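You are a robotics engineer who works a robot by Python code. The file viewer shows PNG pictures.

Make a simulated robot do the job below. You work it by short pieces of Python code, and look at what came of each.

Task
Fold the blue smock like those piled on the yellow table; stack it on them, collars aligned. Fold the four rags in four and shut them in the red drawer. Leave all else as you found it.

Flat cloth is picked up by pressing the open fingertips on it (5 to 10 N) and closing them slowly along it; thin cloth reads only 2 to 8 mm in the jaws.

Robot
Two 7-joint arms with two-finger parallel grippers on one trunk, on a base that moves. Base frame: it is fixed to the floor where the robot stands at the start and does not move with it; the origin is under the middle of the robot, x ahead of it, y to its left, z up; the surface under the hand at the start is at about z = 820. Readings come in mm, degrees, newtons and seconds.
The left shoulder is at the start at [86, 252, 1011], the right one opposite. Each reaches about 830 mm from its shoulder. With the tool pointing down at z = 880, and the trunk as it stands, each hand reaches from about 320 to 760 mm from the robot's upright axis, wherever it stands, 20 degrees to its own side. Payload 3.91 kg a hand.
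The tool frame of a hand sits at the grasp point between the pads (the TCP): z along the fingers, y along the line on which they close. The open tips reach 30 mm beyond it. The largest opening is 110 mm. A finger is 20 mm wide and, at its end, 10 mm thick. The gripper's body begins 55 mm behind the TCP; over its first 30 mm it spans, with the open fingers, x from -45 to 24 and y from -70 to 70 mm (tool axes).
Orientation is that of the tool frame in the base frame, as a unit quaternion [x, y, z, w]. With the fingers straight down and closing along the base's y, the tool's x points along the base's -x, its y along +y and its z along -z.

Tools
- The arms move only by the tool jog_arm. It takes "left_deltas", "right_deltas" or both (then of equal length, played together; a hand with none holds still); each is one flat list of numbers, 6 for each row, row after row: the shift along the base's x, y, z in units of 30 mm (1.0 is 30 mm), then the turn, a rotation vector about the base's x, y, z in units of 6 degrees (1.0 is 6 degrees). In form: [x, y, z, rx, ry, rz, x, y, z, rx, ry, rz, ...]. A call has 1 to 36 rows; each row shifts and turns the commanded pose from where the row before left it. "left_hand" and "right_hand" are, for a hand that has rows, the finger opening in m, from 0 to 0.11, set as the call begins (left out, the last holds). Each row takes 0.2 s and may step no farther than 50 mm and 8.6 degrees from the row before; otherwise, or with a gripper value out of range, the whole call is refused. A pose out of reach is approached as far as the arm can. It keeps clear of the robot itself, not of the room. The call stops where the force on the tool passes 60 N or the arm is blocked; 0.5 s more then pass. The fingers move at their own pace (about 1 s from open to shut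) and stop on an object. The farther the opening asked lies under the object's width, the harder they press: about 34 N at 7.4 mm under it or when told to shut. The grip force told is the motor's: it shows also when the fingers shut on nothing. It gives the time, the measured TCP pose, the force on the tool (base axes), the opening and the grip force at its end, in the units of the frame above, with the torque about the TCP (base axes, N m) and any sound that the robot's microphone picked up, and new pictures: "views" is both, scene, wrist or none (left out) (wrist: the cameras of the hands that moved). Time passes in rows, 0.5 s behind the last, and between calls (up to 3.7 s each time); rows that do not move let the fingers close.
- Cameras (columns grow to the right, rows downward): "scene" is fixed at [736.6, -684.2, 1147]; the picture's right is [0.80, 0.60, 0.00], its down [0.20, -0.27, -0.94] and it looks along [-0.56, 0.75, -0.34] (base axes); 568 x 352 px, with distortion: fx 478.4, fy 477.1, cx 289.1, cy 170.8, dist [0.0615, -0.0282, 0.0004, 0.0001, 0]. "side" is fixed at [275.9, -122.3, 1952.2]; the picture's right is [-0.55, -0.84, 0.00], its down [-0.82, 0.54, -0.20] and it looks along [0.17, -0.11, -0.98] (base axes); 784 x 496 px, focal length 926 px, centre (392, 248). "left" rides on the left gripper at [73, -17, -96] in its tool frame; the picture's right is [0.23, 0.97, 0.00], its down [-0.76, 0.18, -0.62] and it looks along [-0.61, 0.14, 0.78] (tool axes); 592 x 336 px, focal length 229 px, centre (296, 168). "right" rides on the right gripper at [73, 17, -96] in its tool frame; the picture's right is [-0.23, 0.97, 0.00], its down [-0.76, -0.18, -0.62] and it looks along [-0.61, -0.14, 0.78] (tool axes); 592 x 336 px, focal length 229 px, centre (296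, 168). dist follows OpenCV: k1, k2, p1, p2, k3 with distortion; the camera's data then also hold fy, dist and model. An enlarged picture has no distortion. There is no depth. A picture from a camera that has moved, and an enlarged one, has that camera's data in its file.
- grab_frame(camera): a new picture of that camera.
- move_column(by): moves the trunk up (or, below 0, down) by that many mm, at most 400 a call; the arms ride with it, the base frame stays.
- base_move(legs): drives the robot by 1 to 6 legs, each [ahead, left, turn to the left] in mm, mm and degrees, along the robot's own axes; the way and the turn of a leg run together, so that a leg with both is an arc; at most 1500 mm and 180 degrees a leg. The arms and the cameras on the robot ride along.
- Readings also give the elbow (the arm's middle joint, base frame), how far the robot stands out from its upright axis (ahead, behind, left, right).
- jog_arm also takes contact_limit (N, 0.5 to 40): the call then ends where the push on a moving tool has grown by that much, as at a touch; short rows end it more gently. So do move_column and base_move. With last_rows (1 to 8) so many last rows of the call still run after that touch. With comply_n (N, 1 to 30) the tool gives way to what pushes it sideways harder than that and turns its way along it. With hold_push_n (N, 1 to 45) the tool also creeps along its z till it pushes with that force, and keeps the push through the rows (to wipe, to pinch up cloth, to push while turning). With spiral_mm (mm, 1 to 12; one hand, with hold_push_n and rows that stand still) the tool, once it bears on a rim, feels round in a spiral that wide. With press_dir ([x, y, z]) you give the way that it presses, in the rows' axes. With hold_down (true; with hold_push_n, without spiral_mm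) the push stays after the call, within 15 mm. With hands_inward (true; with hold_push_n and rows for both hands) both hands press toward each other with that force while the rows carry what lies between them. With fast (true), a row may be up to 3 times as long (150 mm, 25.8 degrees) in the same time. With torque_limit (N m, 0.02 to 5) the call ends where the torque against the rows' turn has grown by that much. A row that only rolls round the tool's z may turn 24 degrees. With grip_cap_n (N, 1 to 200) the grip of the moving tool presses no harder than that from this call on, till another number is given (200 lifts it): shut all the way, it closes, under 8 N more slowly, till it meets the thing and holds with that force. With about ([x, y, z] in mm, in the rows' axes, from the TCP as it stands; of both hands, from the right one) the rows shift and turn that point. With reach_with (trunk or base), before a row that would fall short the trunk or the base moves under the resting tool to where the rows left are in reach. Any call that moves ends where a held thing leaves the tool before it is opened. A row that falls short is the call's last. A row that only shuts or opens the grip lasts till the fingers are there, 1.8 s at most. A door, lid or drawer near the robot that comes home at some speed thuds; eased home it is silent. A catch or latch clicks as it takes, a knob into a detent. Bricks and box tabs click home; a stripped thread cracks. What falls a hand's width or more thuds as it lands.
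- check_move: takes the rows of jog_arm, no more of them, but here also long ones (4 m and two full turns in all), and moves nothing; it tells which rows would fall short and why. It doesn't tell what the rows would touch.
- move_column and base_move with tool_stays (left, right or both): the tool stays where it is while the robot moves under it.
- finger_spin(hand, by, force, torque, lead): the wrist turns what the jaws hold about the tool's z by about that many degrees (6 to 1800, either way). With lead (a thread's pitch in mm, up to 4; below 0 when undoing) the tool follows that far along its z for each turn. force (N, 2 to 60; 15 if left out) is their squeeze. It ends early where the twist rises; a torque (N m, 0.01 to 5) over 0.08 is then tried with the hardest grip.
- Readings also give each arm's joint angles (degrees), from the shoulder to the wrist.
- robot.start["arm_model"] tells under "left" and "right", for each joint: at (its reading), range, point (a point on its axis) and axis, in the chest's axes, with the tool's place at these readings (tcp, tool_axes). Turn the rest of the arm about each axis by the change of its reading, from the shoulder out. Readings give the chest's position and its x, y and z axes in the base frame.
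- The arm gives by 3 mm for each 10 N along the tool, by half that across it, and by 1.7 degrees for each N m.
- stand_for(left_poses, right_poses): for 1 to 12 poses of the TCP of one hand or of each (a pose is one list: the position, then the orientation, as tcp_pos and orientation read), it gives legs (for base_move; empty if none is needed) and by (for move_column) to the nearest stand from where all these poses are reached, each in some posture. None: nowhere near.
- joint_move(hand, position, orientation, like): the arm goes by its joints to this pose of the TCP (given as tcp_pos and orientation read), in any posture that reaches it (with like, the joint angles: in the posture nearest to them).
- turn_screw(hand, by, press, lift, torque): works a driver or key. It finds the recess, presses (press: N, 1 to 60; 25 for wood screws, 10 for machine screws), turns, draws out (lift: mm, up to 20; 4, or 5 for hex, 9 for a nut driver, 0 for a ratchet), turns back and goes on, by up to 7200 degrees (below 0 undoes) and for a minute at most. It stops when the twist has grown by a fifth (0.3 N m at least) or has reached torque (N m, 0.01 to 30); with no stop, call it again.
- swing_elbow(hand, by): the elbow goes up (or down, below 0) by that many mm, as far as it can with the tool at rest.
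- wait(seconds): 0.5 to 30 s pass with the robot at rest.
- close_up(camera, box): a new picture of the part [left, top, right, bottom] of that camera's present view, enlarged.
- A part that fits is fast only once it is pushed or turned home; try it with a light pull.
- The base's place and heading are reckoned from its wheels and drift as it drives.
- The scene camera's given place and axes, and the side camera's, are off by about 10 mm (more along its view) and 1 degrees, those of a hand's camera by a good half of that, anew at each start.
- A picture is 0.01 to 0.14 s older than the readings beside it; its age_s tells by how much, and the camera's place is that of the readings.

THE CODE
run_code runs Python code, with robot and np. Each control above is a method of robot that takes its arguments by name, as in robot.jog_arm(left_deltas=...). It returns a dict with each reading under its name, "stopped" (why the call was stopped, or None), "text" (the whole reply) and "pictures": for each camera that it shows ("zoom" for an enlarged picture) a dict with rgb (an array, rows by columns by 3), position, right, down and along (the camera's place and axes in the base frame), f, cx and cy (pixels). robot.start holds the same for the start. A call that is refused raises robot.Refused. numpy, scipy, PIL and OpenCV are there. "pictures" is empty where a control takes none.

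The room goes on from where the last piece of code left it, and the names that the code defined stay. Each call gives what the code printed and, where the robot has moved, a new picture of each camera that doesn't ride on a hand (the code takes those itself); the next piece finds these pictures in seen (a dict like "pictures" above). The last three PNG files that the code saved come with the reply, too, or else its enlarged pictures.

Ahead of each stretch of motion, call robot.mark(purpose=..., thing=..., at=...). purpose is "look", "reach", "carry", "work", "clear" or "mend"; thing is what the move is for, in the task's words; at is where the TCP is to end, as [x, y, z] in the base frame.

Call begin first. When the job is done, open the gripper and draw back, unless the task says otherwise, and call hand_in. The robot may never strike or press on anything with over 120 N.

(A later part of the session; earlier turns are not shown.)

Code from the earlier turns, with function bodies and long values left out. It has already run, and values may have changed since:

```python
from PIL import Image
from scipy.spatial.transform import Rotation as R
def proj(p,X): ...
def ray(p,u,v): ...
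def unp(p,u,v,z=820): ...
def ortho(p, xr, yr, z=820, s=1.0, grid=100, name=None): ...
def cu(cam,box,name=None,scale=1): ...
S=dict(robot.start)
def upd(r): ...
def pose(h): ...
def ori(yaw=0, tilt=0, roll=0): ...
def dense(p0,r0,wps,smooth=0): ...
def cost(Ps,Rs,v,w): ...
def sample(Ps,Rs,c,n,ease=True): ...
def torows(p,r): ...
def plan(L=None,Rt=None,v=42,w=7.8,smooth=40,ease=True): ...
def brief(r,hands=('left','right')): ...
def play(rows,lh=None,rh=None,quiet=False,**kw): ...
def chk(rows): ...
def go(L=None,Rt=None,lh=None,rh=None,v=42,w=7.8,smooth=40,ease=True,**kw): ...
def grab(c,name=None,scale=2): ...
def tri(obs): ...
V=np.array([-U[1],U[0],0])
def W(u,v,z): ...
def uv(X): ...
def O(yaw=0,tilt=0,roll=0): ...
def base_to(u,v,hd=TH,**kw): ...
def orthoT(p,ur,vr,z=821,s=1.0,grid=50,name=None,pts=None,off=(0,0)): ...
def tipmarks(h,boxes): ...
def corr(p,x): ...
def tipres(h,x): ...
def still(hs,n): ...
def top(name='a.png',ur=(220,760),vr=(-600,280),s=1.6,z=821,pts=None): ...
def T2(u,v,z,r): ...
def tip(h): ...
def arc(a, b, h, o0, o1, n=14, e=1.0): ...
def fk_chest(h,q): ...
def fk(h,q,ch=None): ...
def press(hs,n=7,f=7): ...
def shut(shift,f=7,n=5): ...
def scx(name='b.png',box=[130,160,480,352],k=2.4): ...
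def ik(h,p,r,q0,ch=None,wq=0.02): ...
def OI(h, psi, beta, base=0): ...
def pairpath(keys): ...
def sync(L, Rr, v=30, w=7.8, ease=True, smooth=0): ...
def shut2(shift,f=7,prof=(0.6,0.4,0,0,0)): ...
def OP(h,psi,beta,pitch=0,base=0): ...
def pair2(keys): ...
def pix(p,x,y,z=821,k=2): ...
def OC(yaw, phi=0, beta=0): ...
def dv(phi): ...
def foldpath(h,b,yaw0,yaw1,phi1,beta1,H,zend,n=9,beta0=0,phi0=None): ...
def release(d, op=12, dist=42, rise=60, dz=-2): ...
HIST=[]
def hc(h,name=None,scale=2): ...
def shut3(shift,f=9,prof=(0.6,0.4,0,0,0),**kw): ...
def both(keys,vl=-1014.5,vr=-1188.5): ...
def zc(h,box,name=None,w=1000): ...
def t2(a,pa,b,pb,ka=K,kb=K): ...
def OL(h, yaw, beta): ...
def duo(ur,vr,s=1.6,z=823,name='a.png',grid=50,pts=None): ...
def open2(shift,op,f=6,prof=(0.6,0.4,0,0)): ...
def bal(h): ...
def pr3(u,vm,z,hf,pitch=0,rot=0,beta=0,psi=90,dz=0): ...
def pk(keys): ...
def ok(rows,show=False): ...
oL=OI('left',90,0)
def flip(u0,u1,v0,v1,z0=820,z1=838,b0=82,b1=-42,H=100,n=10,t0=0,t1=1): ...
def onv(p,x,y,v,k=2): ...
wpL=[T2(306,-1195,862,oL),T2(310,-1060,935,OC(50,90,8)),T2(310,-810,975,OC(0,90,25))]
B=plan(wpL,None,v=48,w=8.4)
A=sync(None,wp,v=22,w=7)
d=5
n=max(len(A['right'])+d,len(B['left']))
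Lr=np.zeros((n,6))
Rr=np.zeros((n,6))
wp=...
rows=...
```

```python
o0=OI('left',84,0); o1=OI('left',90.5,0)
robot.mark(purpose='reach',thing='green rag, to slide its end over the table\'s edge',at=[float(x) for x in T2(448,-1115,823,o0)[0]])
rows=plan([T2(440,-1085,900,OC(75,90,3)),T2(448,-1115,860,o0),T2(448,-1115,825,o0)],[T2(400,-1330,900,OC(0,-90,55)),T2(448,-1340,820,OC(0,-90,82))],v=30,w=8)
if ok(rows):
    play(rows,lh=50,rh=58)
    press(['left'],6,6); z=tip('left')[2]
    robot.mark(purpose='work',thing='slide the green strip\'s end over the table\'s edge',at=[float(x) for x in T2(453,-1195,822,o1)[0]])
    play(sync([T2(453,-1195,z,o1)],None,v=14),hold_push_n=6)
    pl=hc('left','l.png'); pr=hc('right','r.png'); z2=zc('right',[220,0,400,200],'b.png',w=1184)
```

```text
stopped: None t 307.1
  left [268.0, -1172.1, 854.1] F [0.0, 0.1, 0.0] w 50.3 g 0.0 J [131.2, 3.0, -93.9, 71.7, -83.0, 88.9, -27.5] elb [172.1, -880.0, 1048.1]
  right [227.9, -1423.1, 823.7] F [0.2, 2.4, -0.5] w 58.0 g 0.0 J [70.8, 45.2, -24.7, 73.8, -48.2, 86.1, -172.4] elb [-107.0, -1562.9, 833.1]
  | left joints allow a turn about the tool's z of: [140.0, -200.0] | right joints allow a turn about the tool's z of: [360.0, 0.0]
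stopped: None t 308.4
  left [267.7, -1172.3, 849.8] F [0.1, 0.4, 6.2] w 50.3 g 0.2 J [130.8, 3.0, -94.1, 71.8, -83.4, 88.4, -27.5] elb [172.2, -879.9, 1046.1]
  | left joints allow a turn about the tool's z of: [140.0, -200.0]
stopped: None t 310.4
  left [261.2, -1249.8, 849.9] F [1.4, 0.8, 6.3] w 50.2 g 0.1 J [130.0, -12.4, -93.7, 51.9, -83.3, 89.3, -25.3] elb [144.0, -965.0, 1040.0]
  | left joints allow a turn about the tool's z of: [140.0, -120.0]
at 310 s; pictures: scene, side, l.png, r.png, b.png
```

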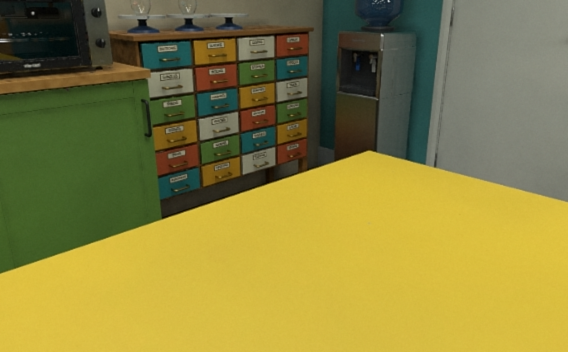

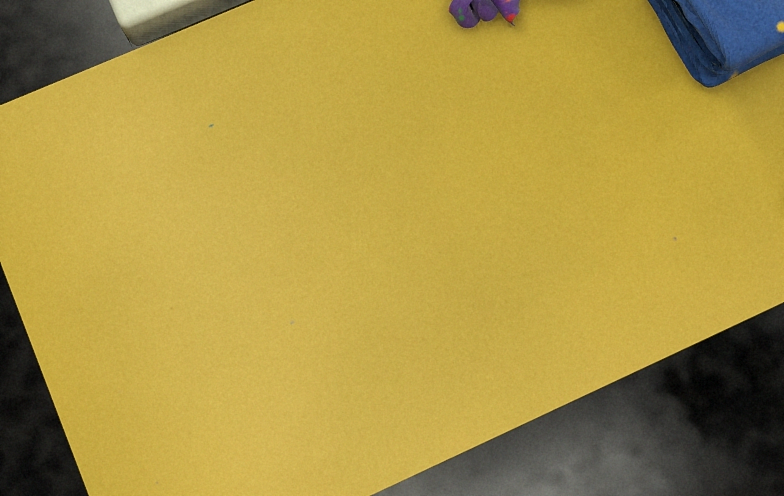

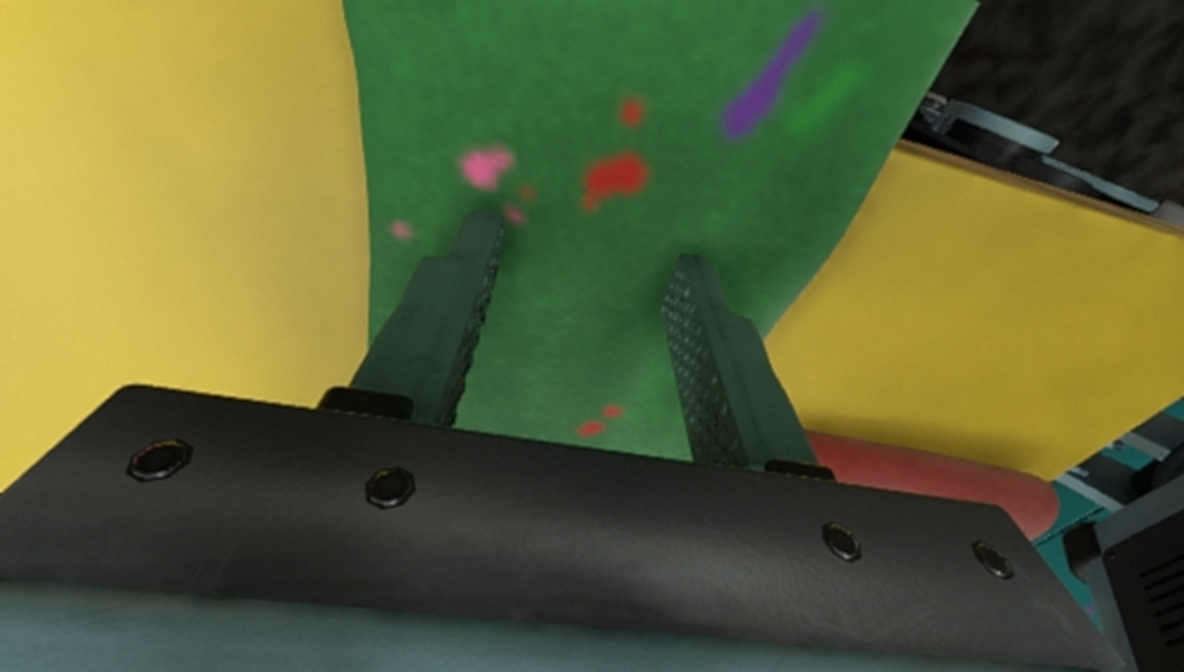

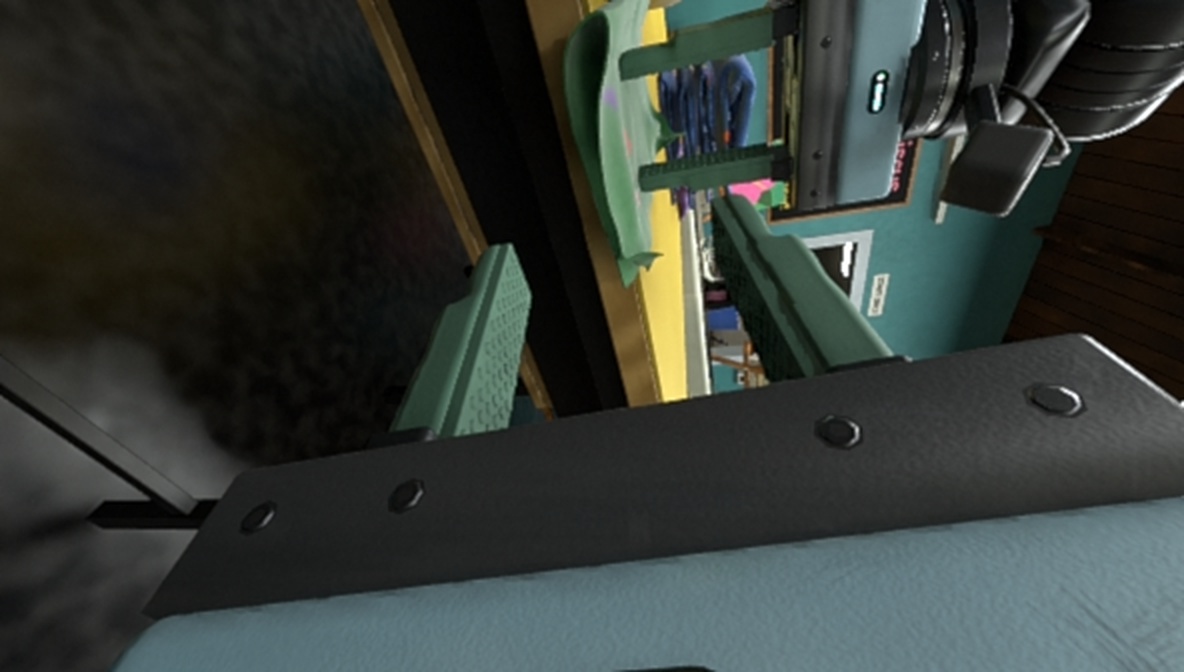

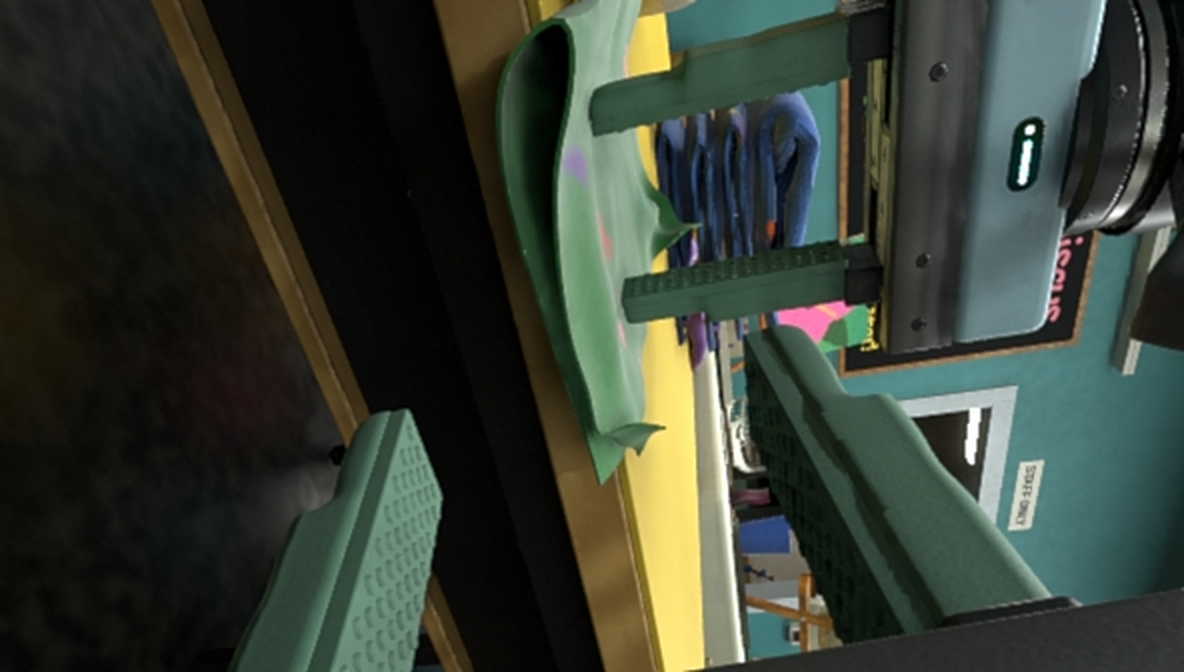

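```python
print([onv(pr,*xy,-1270) for xy in((600,12),(568,70),(600,210),(627,286))])
oc=OC(0,-90,80)
rows=sync(None,[T2(456,-1300,815,oc),T2(456,-1250,815,oc)],v=16)
if ok(rows):
    robot.mark(purpose='reach',thing='green rag, overhanging end of the strip',at=[float(x) for x in T2(456,-1250,815,oc)[0]])
    r=play(rows); r=play(still(['right'],5),rh=0)
    pr=hc('right','r.png')
    if S['right_gripper_width']>1.8:
        wpL=[T2(453,-1193,862,o1),T2(410,-1060,940,OC(50,90,8)),T2(350,-810,985,OC(0,90,25))]
        B=plan(wpL,None,v=48,w=8.4)
        wp=[T2(456,-1251,828,oc)]+flip(456,456,-1250,-1036,z0=822,z1=838,b0=80,b1=-32,H=98,n=9,t1=0.78)
        A=sync(None,wp,v=22,w=7)
        d=5; n=max(len(A['right'])+d,len(B['left'])); Lr=np.zeros((n,6)); Rr=np.zeros((n,6)); Lr[:len(B['left'])]=B['left']; Rr[d:d+len(A['right'])]=A['right']
        rows={'left':Lr,'right':Rr}
        if ok(rows):
            robot.mark(purpose='work',thing='fold the green rag a second time',at=[float(x) for x in T2(456,-1036,838,OC(0,-90,-32))[0]])
            play(rows); pl=hc('left','l.png'); pr=hc('right','r2.png'); duo((330,580),(-1280,-940),s=1.9,z=822,pts=[tip('right')]); print(tip('right'))
```

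```text
[array([  394.3, -1270. ,   819.4]), array([  409. , -1270. ,   803.6]), array([  465.6, -1270. ,   802.9]), array([  507.8, -1270. ,   807.2])]
stopped: None t 312.3
  right [250.3, -1335.8, 819.8] F [0.3, 2.2, -0.5] w 58.0 g 0.0 J [71.8, 39.0, -29.0, 81.2, -54.8, 75.9, -166.7] elb [-86.1, -1537.0, 815.1]
  | right joints allow a turn about the tool's z of: [360.0, -10.0]
stopped: None t 314.0
  right [250.0, -1335.6, 820.7] F [-0.1, 2.8, 1.2] w 2.8 g 34.4 J [72.0, 39.1, -29.1, 81.3, -55.0, 75.9, -166.2] elb [-85.0, -1537.9, 816.0]
  | right joints allow a turn about the tool's z of: [360.0, -10.0]
stopped: None t 318.7
  left [220.5, -843.6, 1009.2] F [0.0, -0.4, 0.1] w 50.3 g 0.0 J [127.7, 64.3, -63.5, 108.0, -61.9, 98.1, -128.1] elb [57.1, -556.9, 1037.0]
  right [285.5, -1115.5, 927.1] F [0.3, 0.2, -0.4] w 2.6 g 34.0 J [135.2, -1.2, -87.4, 63.1, -85.0, 103.2, -115.6] elb [94.9, -1328.2, 1075.0]
  | left joints allow a turn about the tool's z of: [50.0, -310.0] | right joints allow a turn about the tool's z of: [290.0, -50.0]
[  456.49 -1060.89   897.34]
at 319 s; pictures: scene, side, l.png, r2.png, a.png
```

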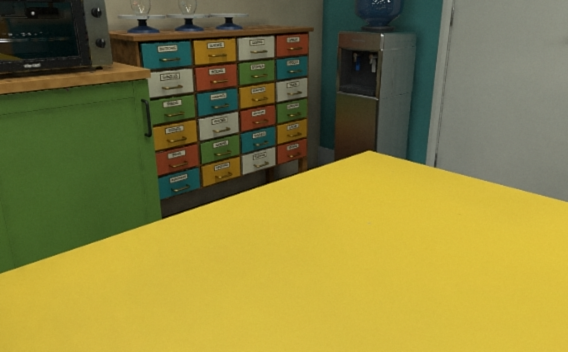

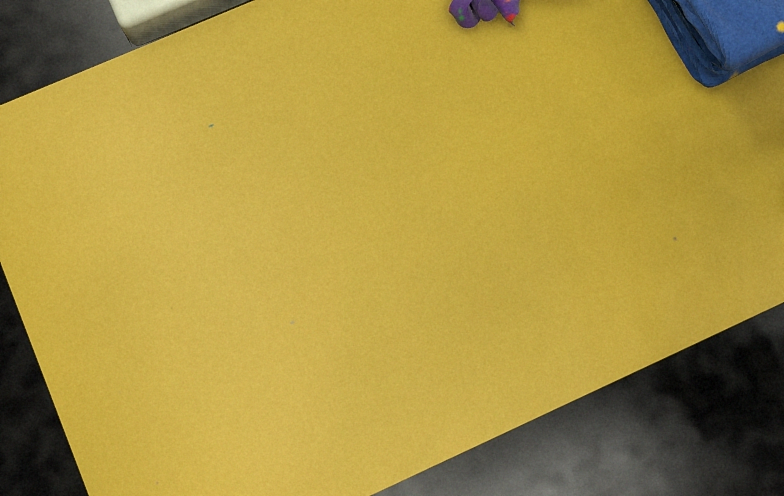

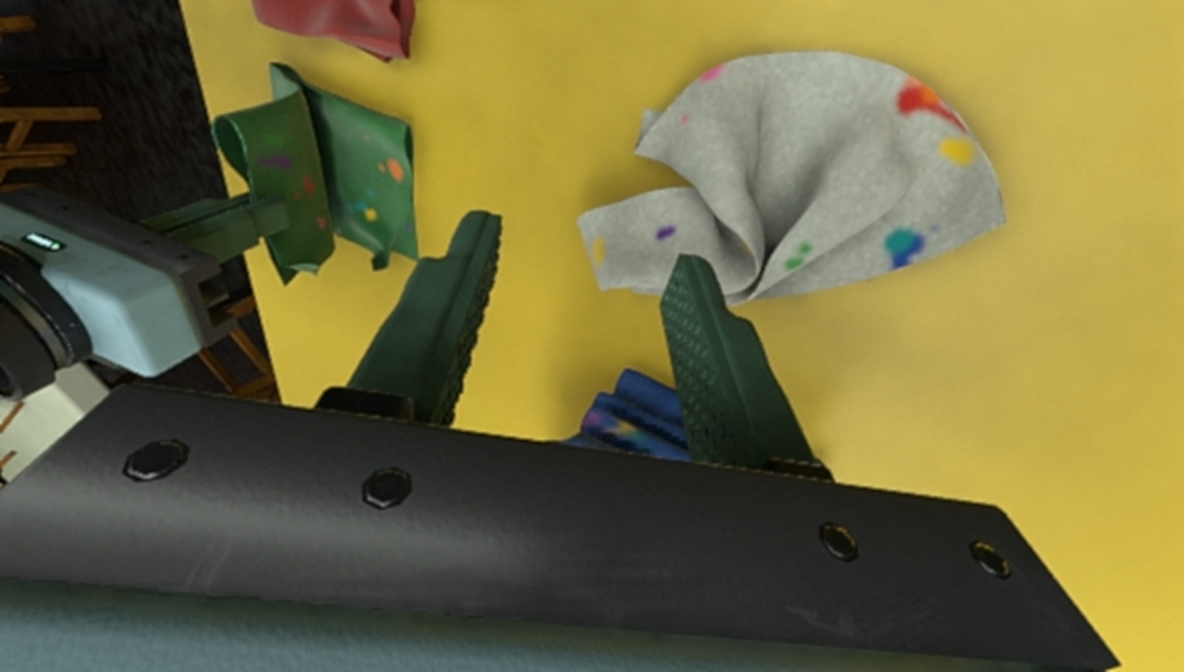

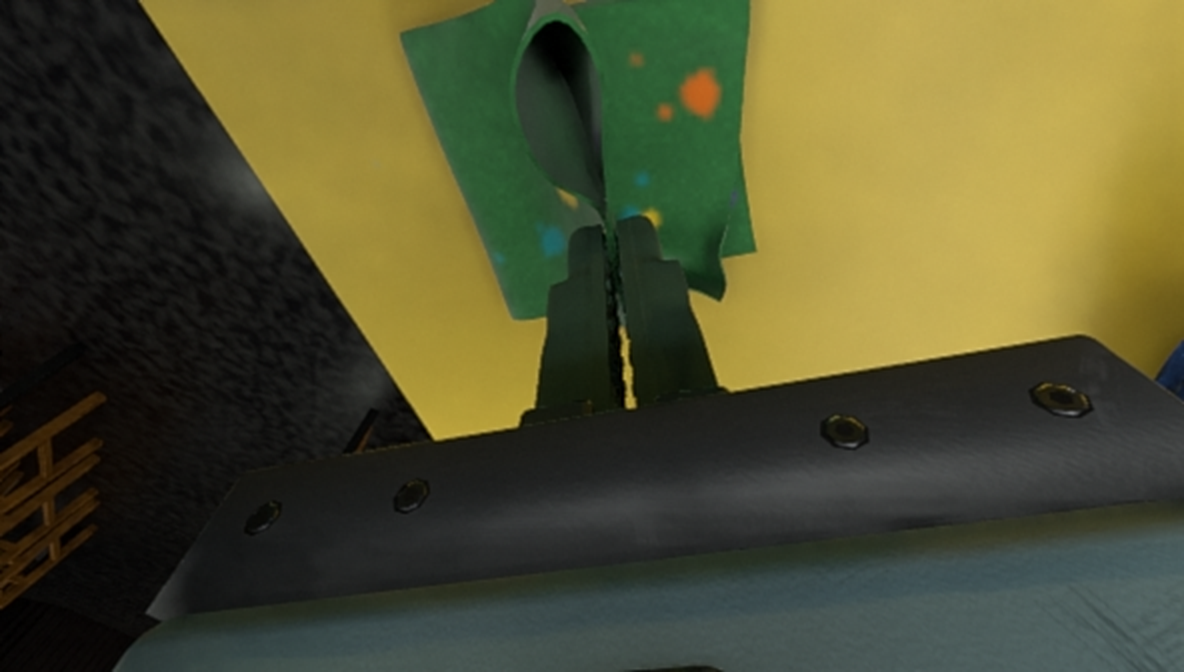

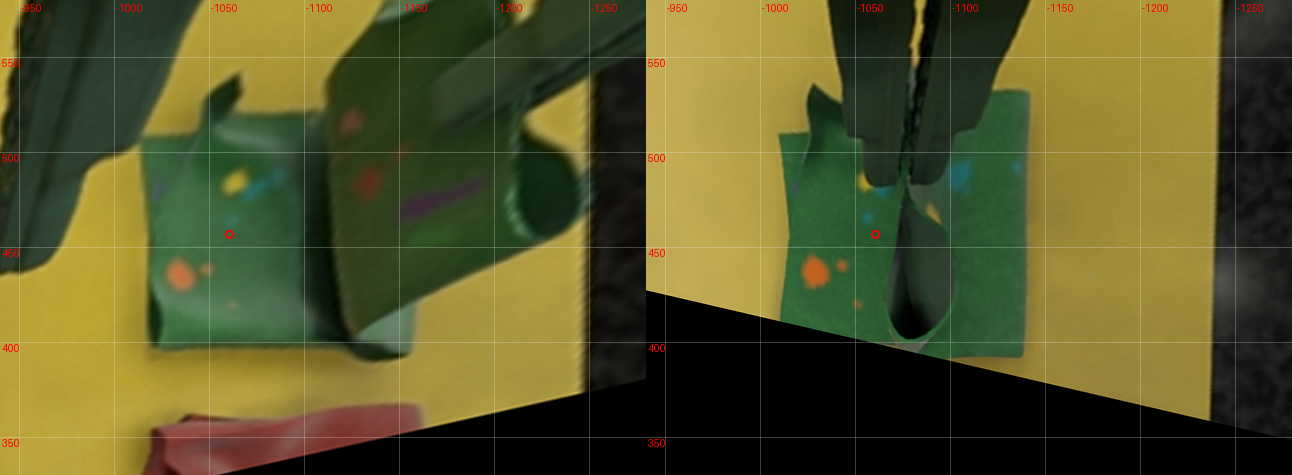

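```python
rot=lambda b,p: R.from_rotvec(-np.radians(p)*V)*OC(0,-90,b)
good=None
for b1,pt in((-35,10),(-30,8),(-28,0),(-24,0),(-20,0)):
    wp=[T2(456,-1040,876,rot(b1*0.55,pt*.5)),T2(456,-1031,854,rot(b1*0.85,pt*.85)),T2(456,-1033,839,rot(b1,pt))]
    rows=sync(None,wp,v=14,w=6)
    if ok(rows): print(b1,pt); good=(b1,pt); break
if good:
    play(rows); pr=hc('right','r.png')
    rows=sync(None,[T2(456,-1031,839,rot(b1+2,pt)),T2(456,-1012,838,rot(b1+10,pt)),T2(456,-992,841,rot(b1+17,pt))],v=8,w=4)
    if ok(rows):
        robot.mark(purpose='clear',thing='let go of the folded green rag',at=[float(x) for x in T2(330,-1120,960,O(0))[0]])
        play(rows,rh=14)
        rows=plan(None,[T2(452,-995,890,rot(-4,0)),T2(400,-1080,960,O(0)),T2(300,-1120,975,O(0,5))],v=34)
        if ok(rows): play(rows)
        pl=hc('left','l.png'); pr=hc('right','r2.png'); duo((190,560),(-1280,-900),s=1.7,z=826)
```

```text
right hand would fall short: row 4, 5, 6, 7 (row 4: the arm would meet the robot's body; short by 13.0 mm and 5.0 degrees; no clear posture reaches the last pose from here; it does with the base 71.0 mm ahead and 71.0 to the left; it does with the tool turned by [15.0, -2.0, 3.0] degrees about the base axes; with reach_with the robot looks for a place from which the rows are in reach)
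right hand would fall short: row 4, 5, 6, 7 (row 4: the arm would meet the robot's body; short by 6.0 mm and 2.0 degrees; no clear posture reaches the last pose from here; it does with the base 71.0 mm ahead and 71.0 to the left; it does with the tool turned by [15.0, -2.0, 2.0] degrees about the base axes; with reach_with the robot looks for a place from which the rows are in reach)
right hand would fall short: row 4, 5, 6, 7 (row 4: the arm would meet the robot's body; short by 11.0 mm and 3.0 degrees; no clear posture reaches the last pose from here; it does with the base 71.0 mm ahead and 71.0 to the left; it does with the tool turned by [9.0, -11.0, 5.0] degrees about the base axes; with reach_with the robot looks for a place from which the rows are in reach)
right hand would fall short: row 5, 6, 7 (row 5: the arm would meet the robot's body; short by 12.0 mm and 3.0 degrees; no clear posture reaches the last pose from here; it does with the base 100.0 mm ahead and 0.0 to the left; it does with the tool turned by [15.0, -2.0, 0.0] degrees about the base axes; with reach_with the robot looks for a place from which the rows are in reach)
right hand would fall short: row 5, 6, 7 (row 5: the arm would meet the robot's body; short by 5.0 mm and 1.0 degrees; no clear posture reaches the last pose from here; it does with the base 100.0 mm ahead and 0.0 to the left; it does with the tool turned by [15.0, -2.0, 0.0] degrees about the base axes; with reach_with the robot looks for a place from which the rows are in reach)
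at 319 s; pictures: scene, side
```

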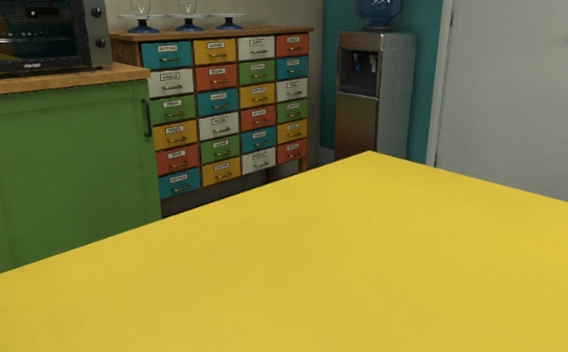

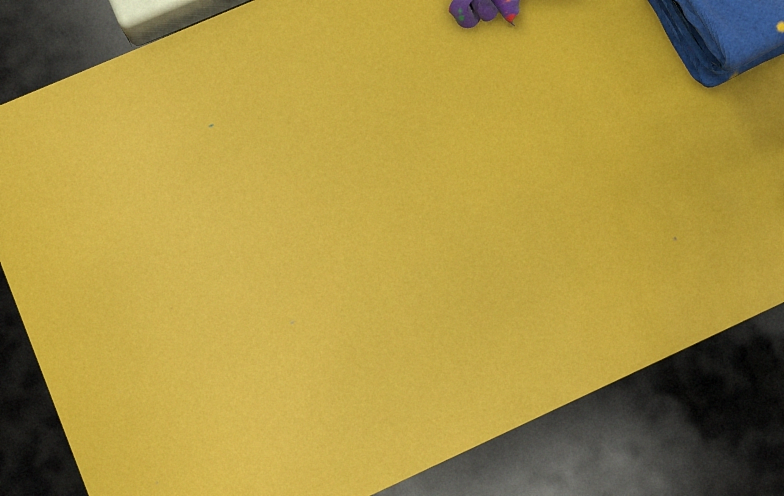

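```python
robot.mark(purpose='work',thing='fold the green rag a second time',at=[float(x) for x in T2(456,-1033,839,OC(0,-90,-32))[0]])
r=base_to(-115,-960,tool_stays='right'); print(tip('right'))
pr=hc('right','r.png'); e=pix(pr,748,60,824); print('left edge',e, pix(pr,755,250,822))
orthoT(pr,(330,580),(-1280,-940),s=1.9,z=822,name='a.png',pts=[tip('right')])
for b1,pt in((-35,0),(-30,0),(-25,0)):
    wp=[T2(456,-1040,876,rot(b1*0.55,pt*.5)),T2(456,-1031,854,rot(b1*0.85,pt*.85)),T2(456,-1033,839,rot(b1,pt))]
    if ok(sync(None,wp,v=14,w=6)): print(b1,pt); break
```

```text
stopped: None t 322.1
  left [236.7, -725.1, 1009.6] F [0.0, -0.1, -0.1] w 50.3 g 0.0 J [127.7, 64.4, -63.4, 108.1, -61.8, 98.1, -128.1] elb [73.0, -438.0, 1037.0]
  right [285.8, -1116.0, 927.1] F [0.4, -0.1, -0.2] w 2.6 g 33.9 J [134.3, 18.5, -86.5, 80.7, -85.4, 104.1, -117.7] elb [87.0, -1321.0, 1069.9]
[-263.7, -930.4, -9.1] [-114.91 -960.2     0.  ] [620.0, 320.0, 620.0, 400.0]
[  456.8  -1061.22   897.33]
left edge [  428.7  -1012.62] [  508.4  -1011.21]
-35 0
at 322 s; pictures: scene, side, r.png, a.png
```

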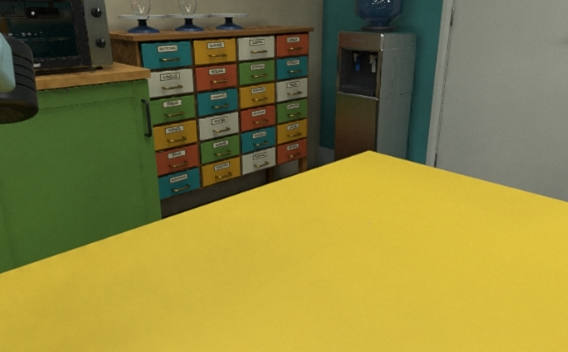

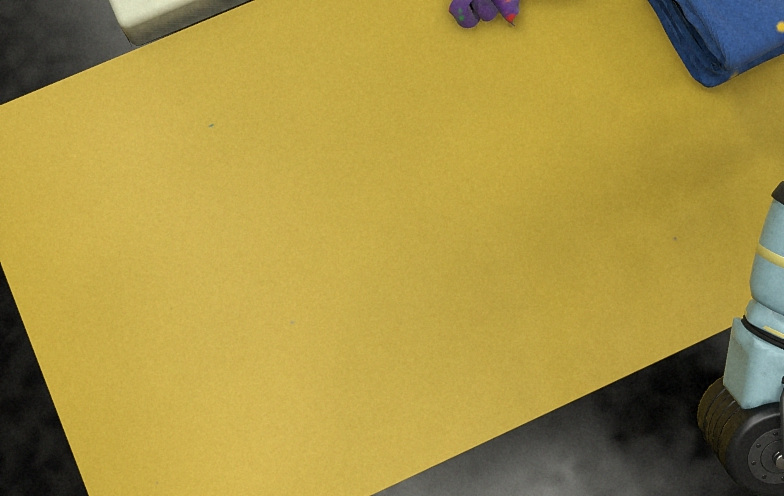

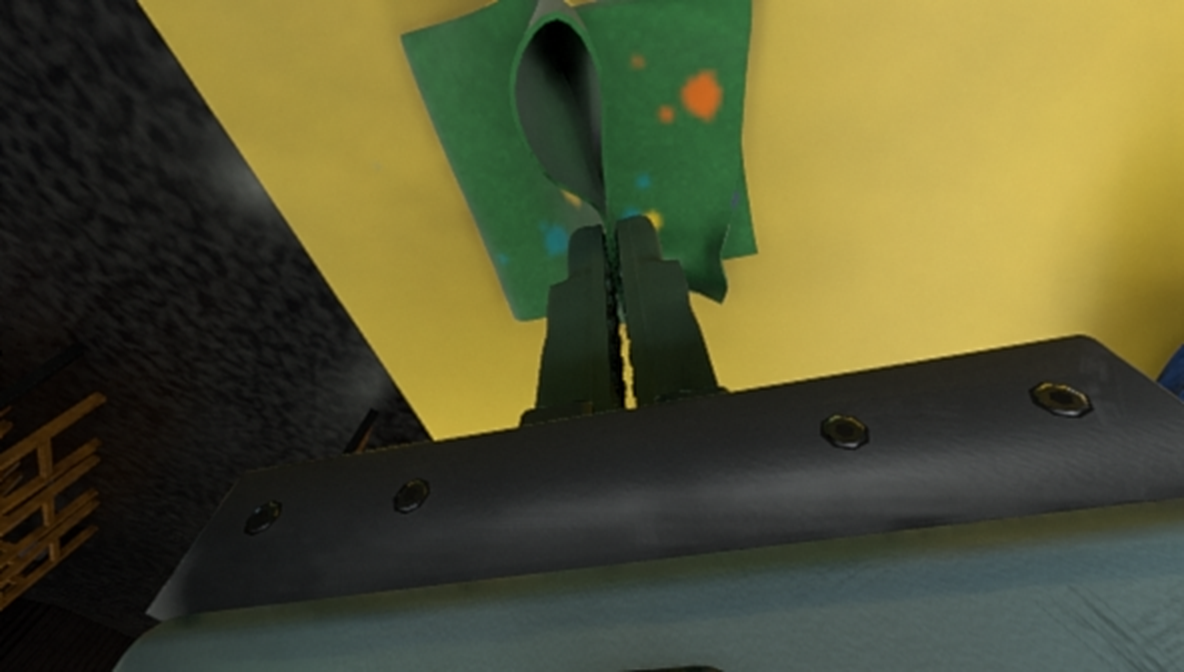

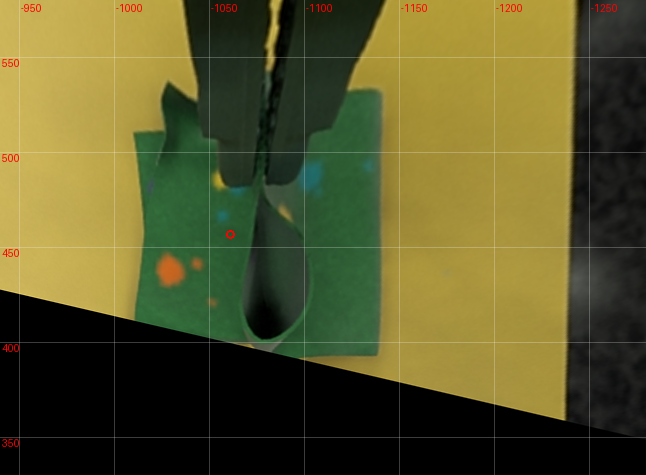

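```python
b1,pt=-34,0
wp=[T2(456,-1040,876,rot(b1*0.55,pt*.5)),T2(456,-1031,854,rot(b1*0.85,pt*.85)),T2(456,-1033,839,rot(b1,pt))]
play(sync(None,wp,v=14,w=6)); pr=hc('right','r.png')
rows=sync(None,[T2(456,-1031,839,rot(b1+2,pt)),T2(456,-1012,839,rot(b1+10,pt)),T2(456,-992,842,rot(b1+17,pt))],v=8,w=4)
if ok(rows):
    robot.mark(purpose='clear',thing='let go of the folded green rag',at=[float(x) for x in T2(300,-1100,975,O(0,5))[0]])
    play(rows,rh=14)
    rows=plan(None,[T2(452,-995,890,rot(-4,0)),T2(400,-1060,960,O(0)),T2(290,-1100,975,O(0,5))],v=34)
    if ok(rows): play(rows)
    pl=hc('left','l.png'); pr=hc('right','r2.png'); orthoT(pr,(190,560),(-1280,-900),s=2,z=828,name='a.png')
```

```text
stopped: None t 324.2
  right [291.6, -1074.3, 864.1] F [-0.3, 0.3, -0.2] w 2.6 g 33.7 J [140.3, -4.0, -113.7, 65.5, -80.7, 105.4, -117.1] elb [108.9, -1194.9, 1089.0]
  | right joints allow a turn about the tool's z of: [270.0, -50.0]
stopped: None t 325.8
  right [296.3, -1042.8, 870.5] F [-0.1, 0.1, -0.2] w 13.6 g 0.1 J [139.5, 0.8, -105.9, 68.4, -77.9, 96.7, -116.0] elb [106.9, -1220.9, 1088.9]
  | right joints allow a turn about the tool's z of: [300.0, -50.0]
stopped: None t 328.3
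  right [111.8, -1131.8, 1004.9] F [0.2, 0.2, -0.3] w 13.6 g 0.1 J [153.2, 39.1, -87.0, 121.5, -65.3, 95.3, -96.1] elb [-7.0, -1417.1, 1147.9]
  | right joints allow a turn about the tool's z of: [270.0, -80.0]
at 328 s; pictures: scene, side, l.png, r2.png, a.png
```

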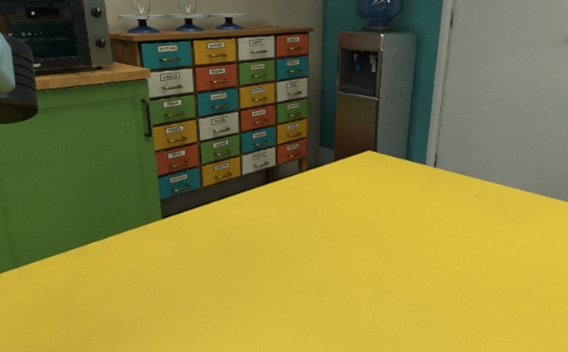

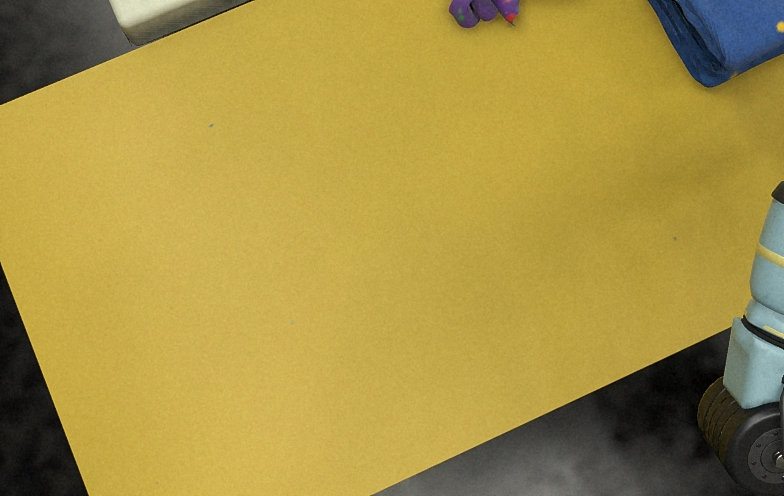

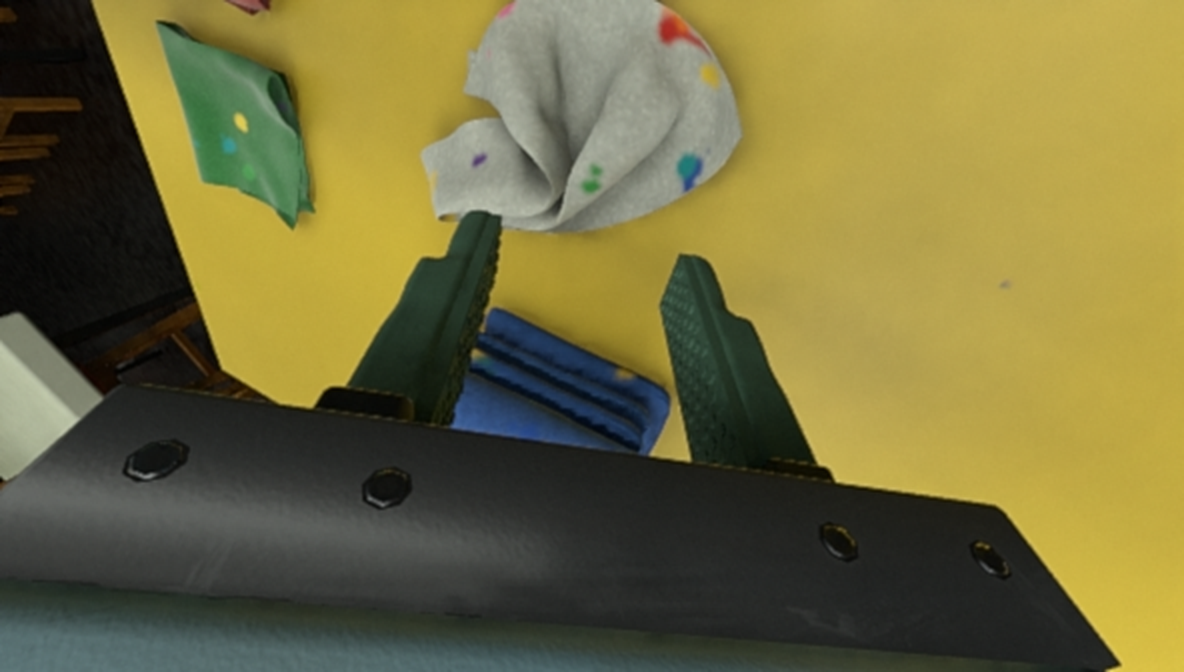

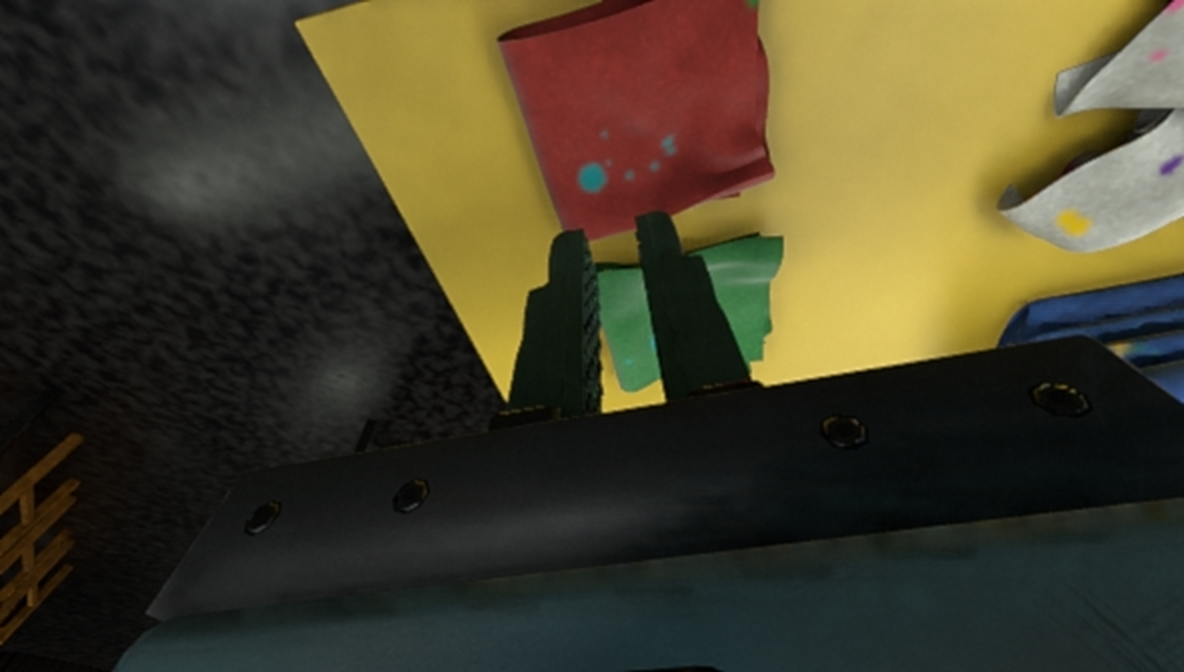

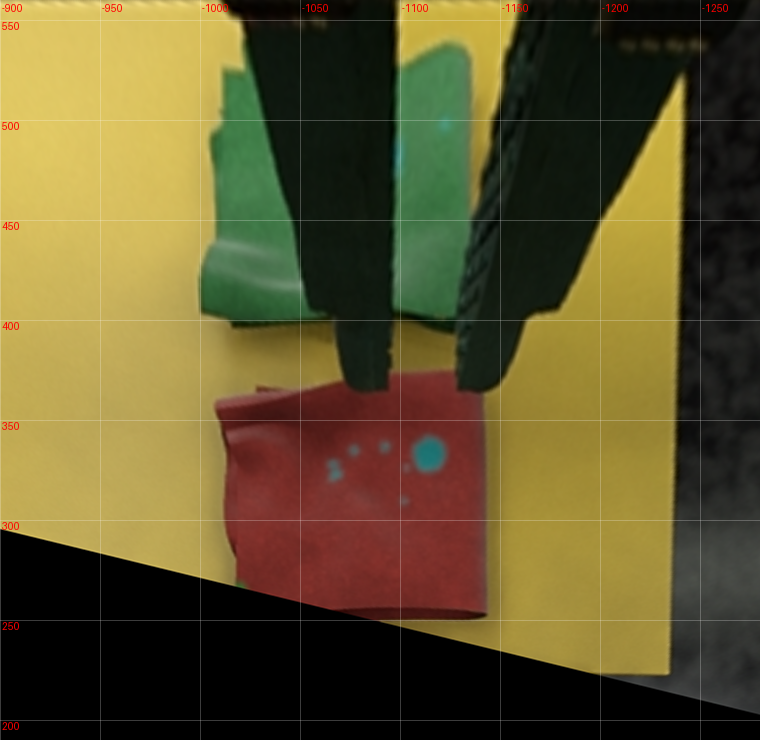

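```python
for i,(h,s,p) in enumerate(HIST):
    if 265<s['clock']<290: print(i,h,s['clock'],uv(p['position']).round(),uv(list(s['robot x, y, heading'][:2])+[0]).round())
ids=[i for i,(h,s,p) in enumerate(HIST) if 265<s['clock']<275]
ims=[Image.fromarray(np.clip((HIST[i][2]['rgb']/255.)**0.6*255,0,255).astype(np.uint8)).resize((1184,672),Image.LANCZOS) for i in ids]
for k,(a,b) in enumerate(((0,2),(1,3))):
    im=Image.new('RGB',(1184,1344)); im.paste(ims[a],(0,0)); im.paste(ims[b],(0,672)); im.save('ab'[k]+'.png')
print(S['chest position'],S['chest axes'],S['trunk travel left (down, up)'])
```

```text
44 left 266.0 [  307. -1034.  1198.] [ -112. -1080.     0.]
45 right 266.0 [  304. -1179.  1204.] [ -112. -1080.     0.]
46 left 273.9 [  431. -1042.  1051.] [ -112. -1080.     0.]
47 right 273.9 [  428. -1166.  1058.] [ -112. -1080.     0.]
48 left 276.4 [  316. -1049.   956.] [ -112. -1080.     0.]
49 right 276.4 [  311. -1145.   961.] [ -112. -1080.     0.]
50 left 284.9 [  324. -1217.   988.] [ -112. -1080.     0.]
51 right 284.9 [  245. -1456.   863.] [ -112. -1080.     0.]
52 left 288.8 [  321. -1264.   939.] [ -112. -1080.     0.]
53 right 288.8 [  245. -1456.   864.] [ -112. -1080.     0.]
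[-193.4, -942.9, 1026.6] [[0.8097, -0.1297, -0.5724], [0.1581, 0.9874, 0.0], [0.5652, -0.0906, 0.82]] [-275.0, 240.0]
at 328 s; pictures: a.png, b.png
```

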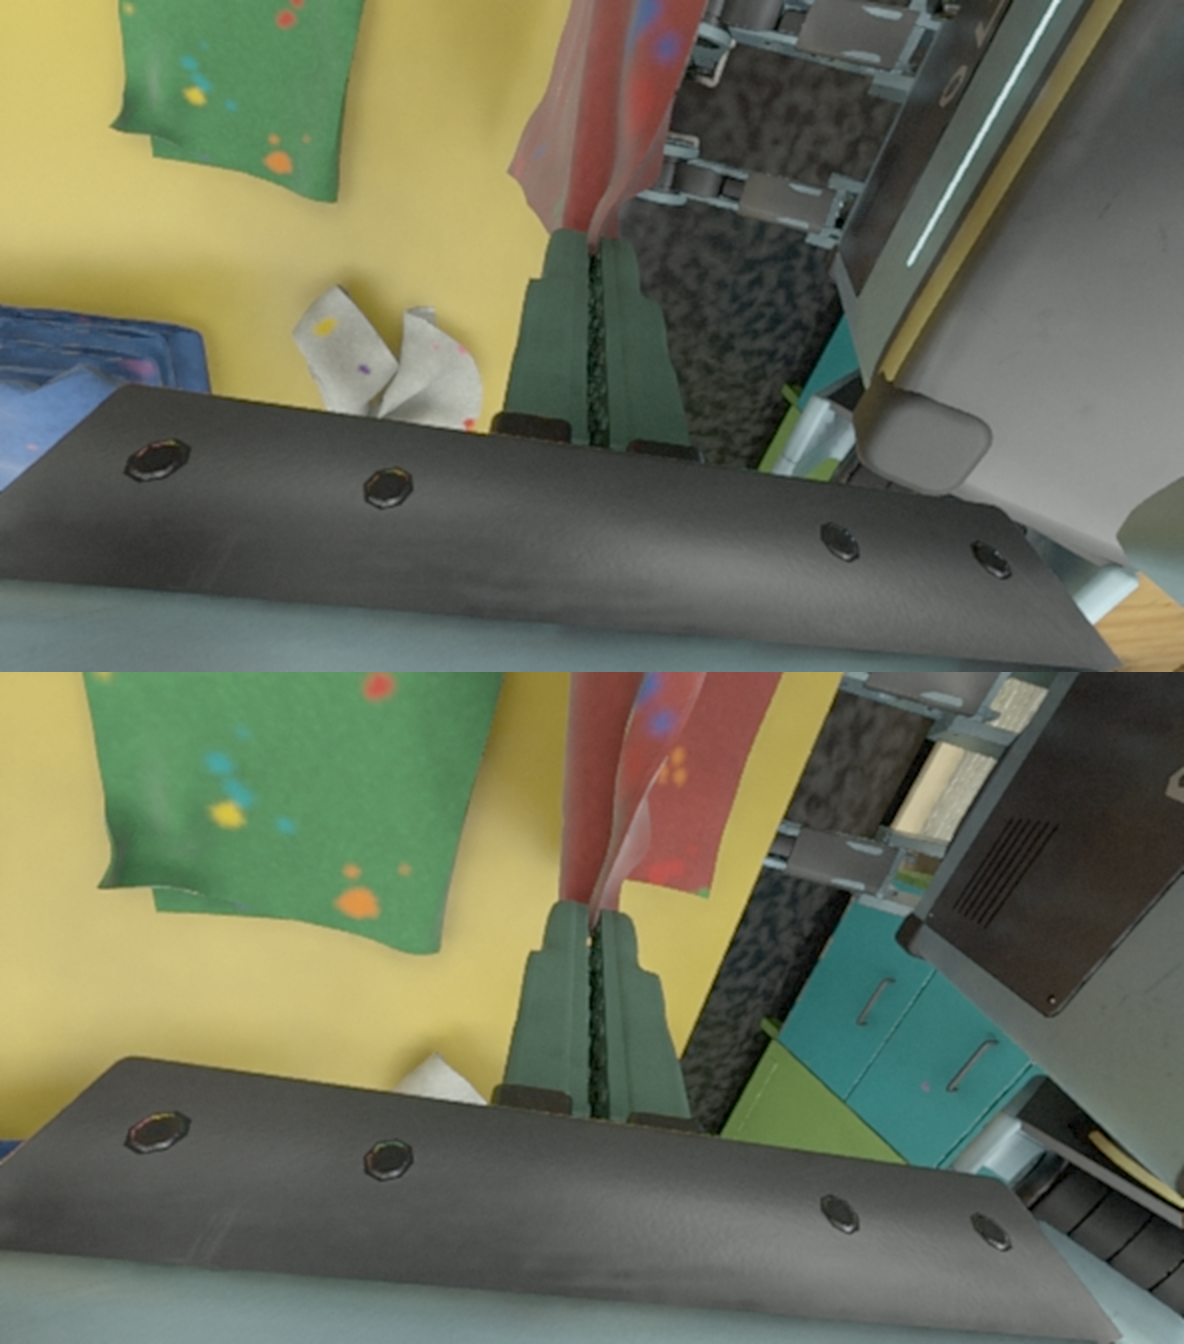

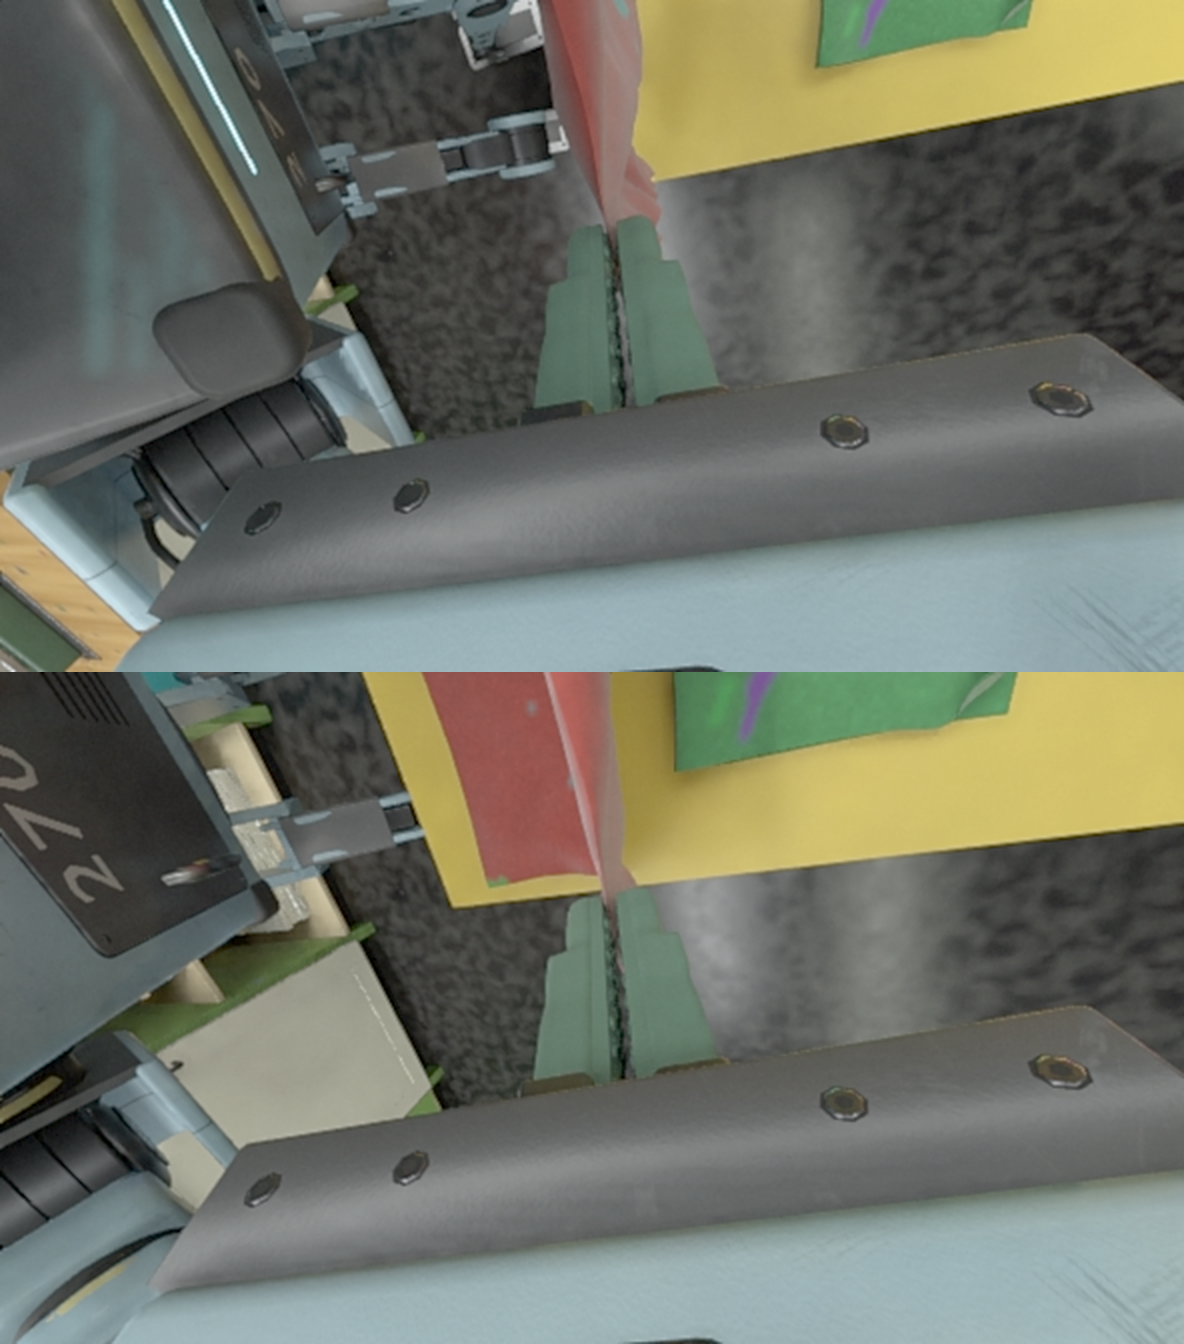

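```python
A,B=HIST[44][2],HIST[46][2]
for n,a,b in(('trunk corner',(835,264),(898,264)),('knee',(810,243),(856,230)),('shin',(738,207),(788,190))): print(n,t2(A,a,B,b,2,2))
A,B=HIST[45][2],HIST[47][2]
for n,a,b in(('trunk corner',(350,238),(275,240)),('plate',(316,235),(105,283)),('shin',(443,185),(392,170)),('knee',(375,210),(322,203))): print(n,t2(A,a,B,b,2,2))
A=HIST[44][2]
for z in(900,1000,1100): print(z,pix(A,912,262,z))
```

```text
trunk corner (array([-160.5, -916.8,  679.2]), 6.6)
knee (array([-193.6, -922.2,  574.6]), 0.1)
shin (array([ -74. , -951.3,  537.2]), 5.9)
trunk corner (array([ -143.3, -1254.1,   696.4]), 2.3)
plate (array([   23.4, -1212.2,   916.6]), 2.6)
shin (array([  -87.3, -1228.2,   526.5]), 3.1)
knee (array([ -173.8, -1239.3,   588.5]), 4.8)
900 [ -30.79 -981.08]
1000 [  82.33 -998.85]
1100 [  195.45 -1016.63]
at 328 s; pictures: none, as the robot has not moved
```

```python
for i,(h,s,p) in enumerate(HIST):
    if h=='left' and 230<s['clock']<259: print(i,s['clock'],uv(p['position']).round())
def findh(h,t): return [p for hh,s,p in HIST if hh==h and abs(s['clock']-t)<0.35][0]
P0,P1,P2=findh('left',232.3),findh('left',251.7),findh('left',253.0)
X,e=tri([(P0,710/2,65/2),(P1,850/2,160/2),(P2,922/2,165/2)]); print('left bend',uv(X),e)
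X,e=tri([(P0,506/2,10/2),(P1,735/2,14/2)]); print('right bend',uv(X),e)
def OH(pitch): return OP('left',90,0,pitch)
def hp(ub,vb,pitch,zb=738,d=15):
    return T2(ub+d*np.sin(np.radians(pitch)),vb,zb-d*np.cos(np.radians(pitch)),OH(pitch))
bu,bv=uv(list(S['robot x, y, heading'][:2])+[0])[:2]
for dist,pt in((480,50),(430,50),(380,50),(380,40),(330,35),(330,15)):
    rows=plan([hp(bu+560,bv+200,30,860),hp(bu+520,bv+90,pt),hp(bu+dist,bv+90,pt)],None,v=45)
    print(dist,pt,ok(rows))
```

```text
22 232.3 [ 206. -959. 1079.]
24 234.5 [  249. -1161.   957.]
26 241.5 [ 248. -978. 1005.]
28 244.2 [  249. -1160.   945.]
30 246.2 [  249. -1234.   999.]
32 251.7 [  221. -1080.  1064.]
34 253.0 [  242. -1050.   969.]
36 256.7 [  263. -1065.   939.]
38 257.8 [  255. -1054.   939.]
left bend [ 189.6  -871.45  732.54] [1.8, 2.0, 0.3]
right bend [  188.27 -1003.68   745.97] [1.0, 1.0]
480 50 True
430 50 True
380 50 True
380 40 True
left hand would fall short: row 20, 21 (row 20: joint 4 at its end (1 is at the shoulder); short by 21.0 mm and 0.0 degrees; the last pose is in reach with the trunk moved by 50.0 mm; with reach_with the robot looks for a place from which the rows are in reach)
330 35 False
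330 15 True
at 328 s; pictures: scene, side
```

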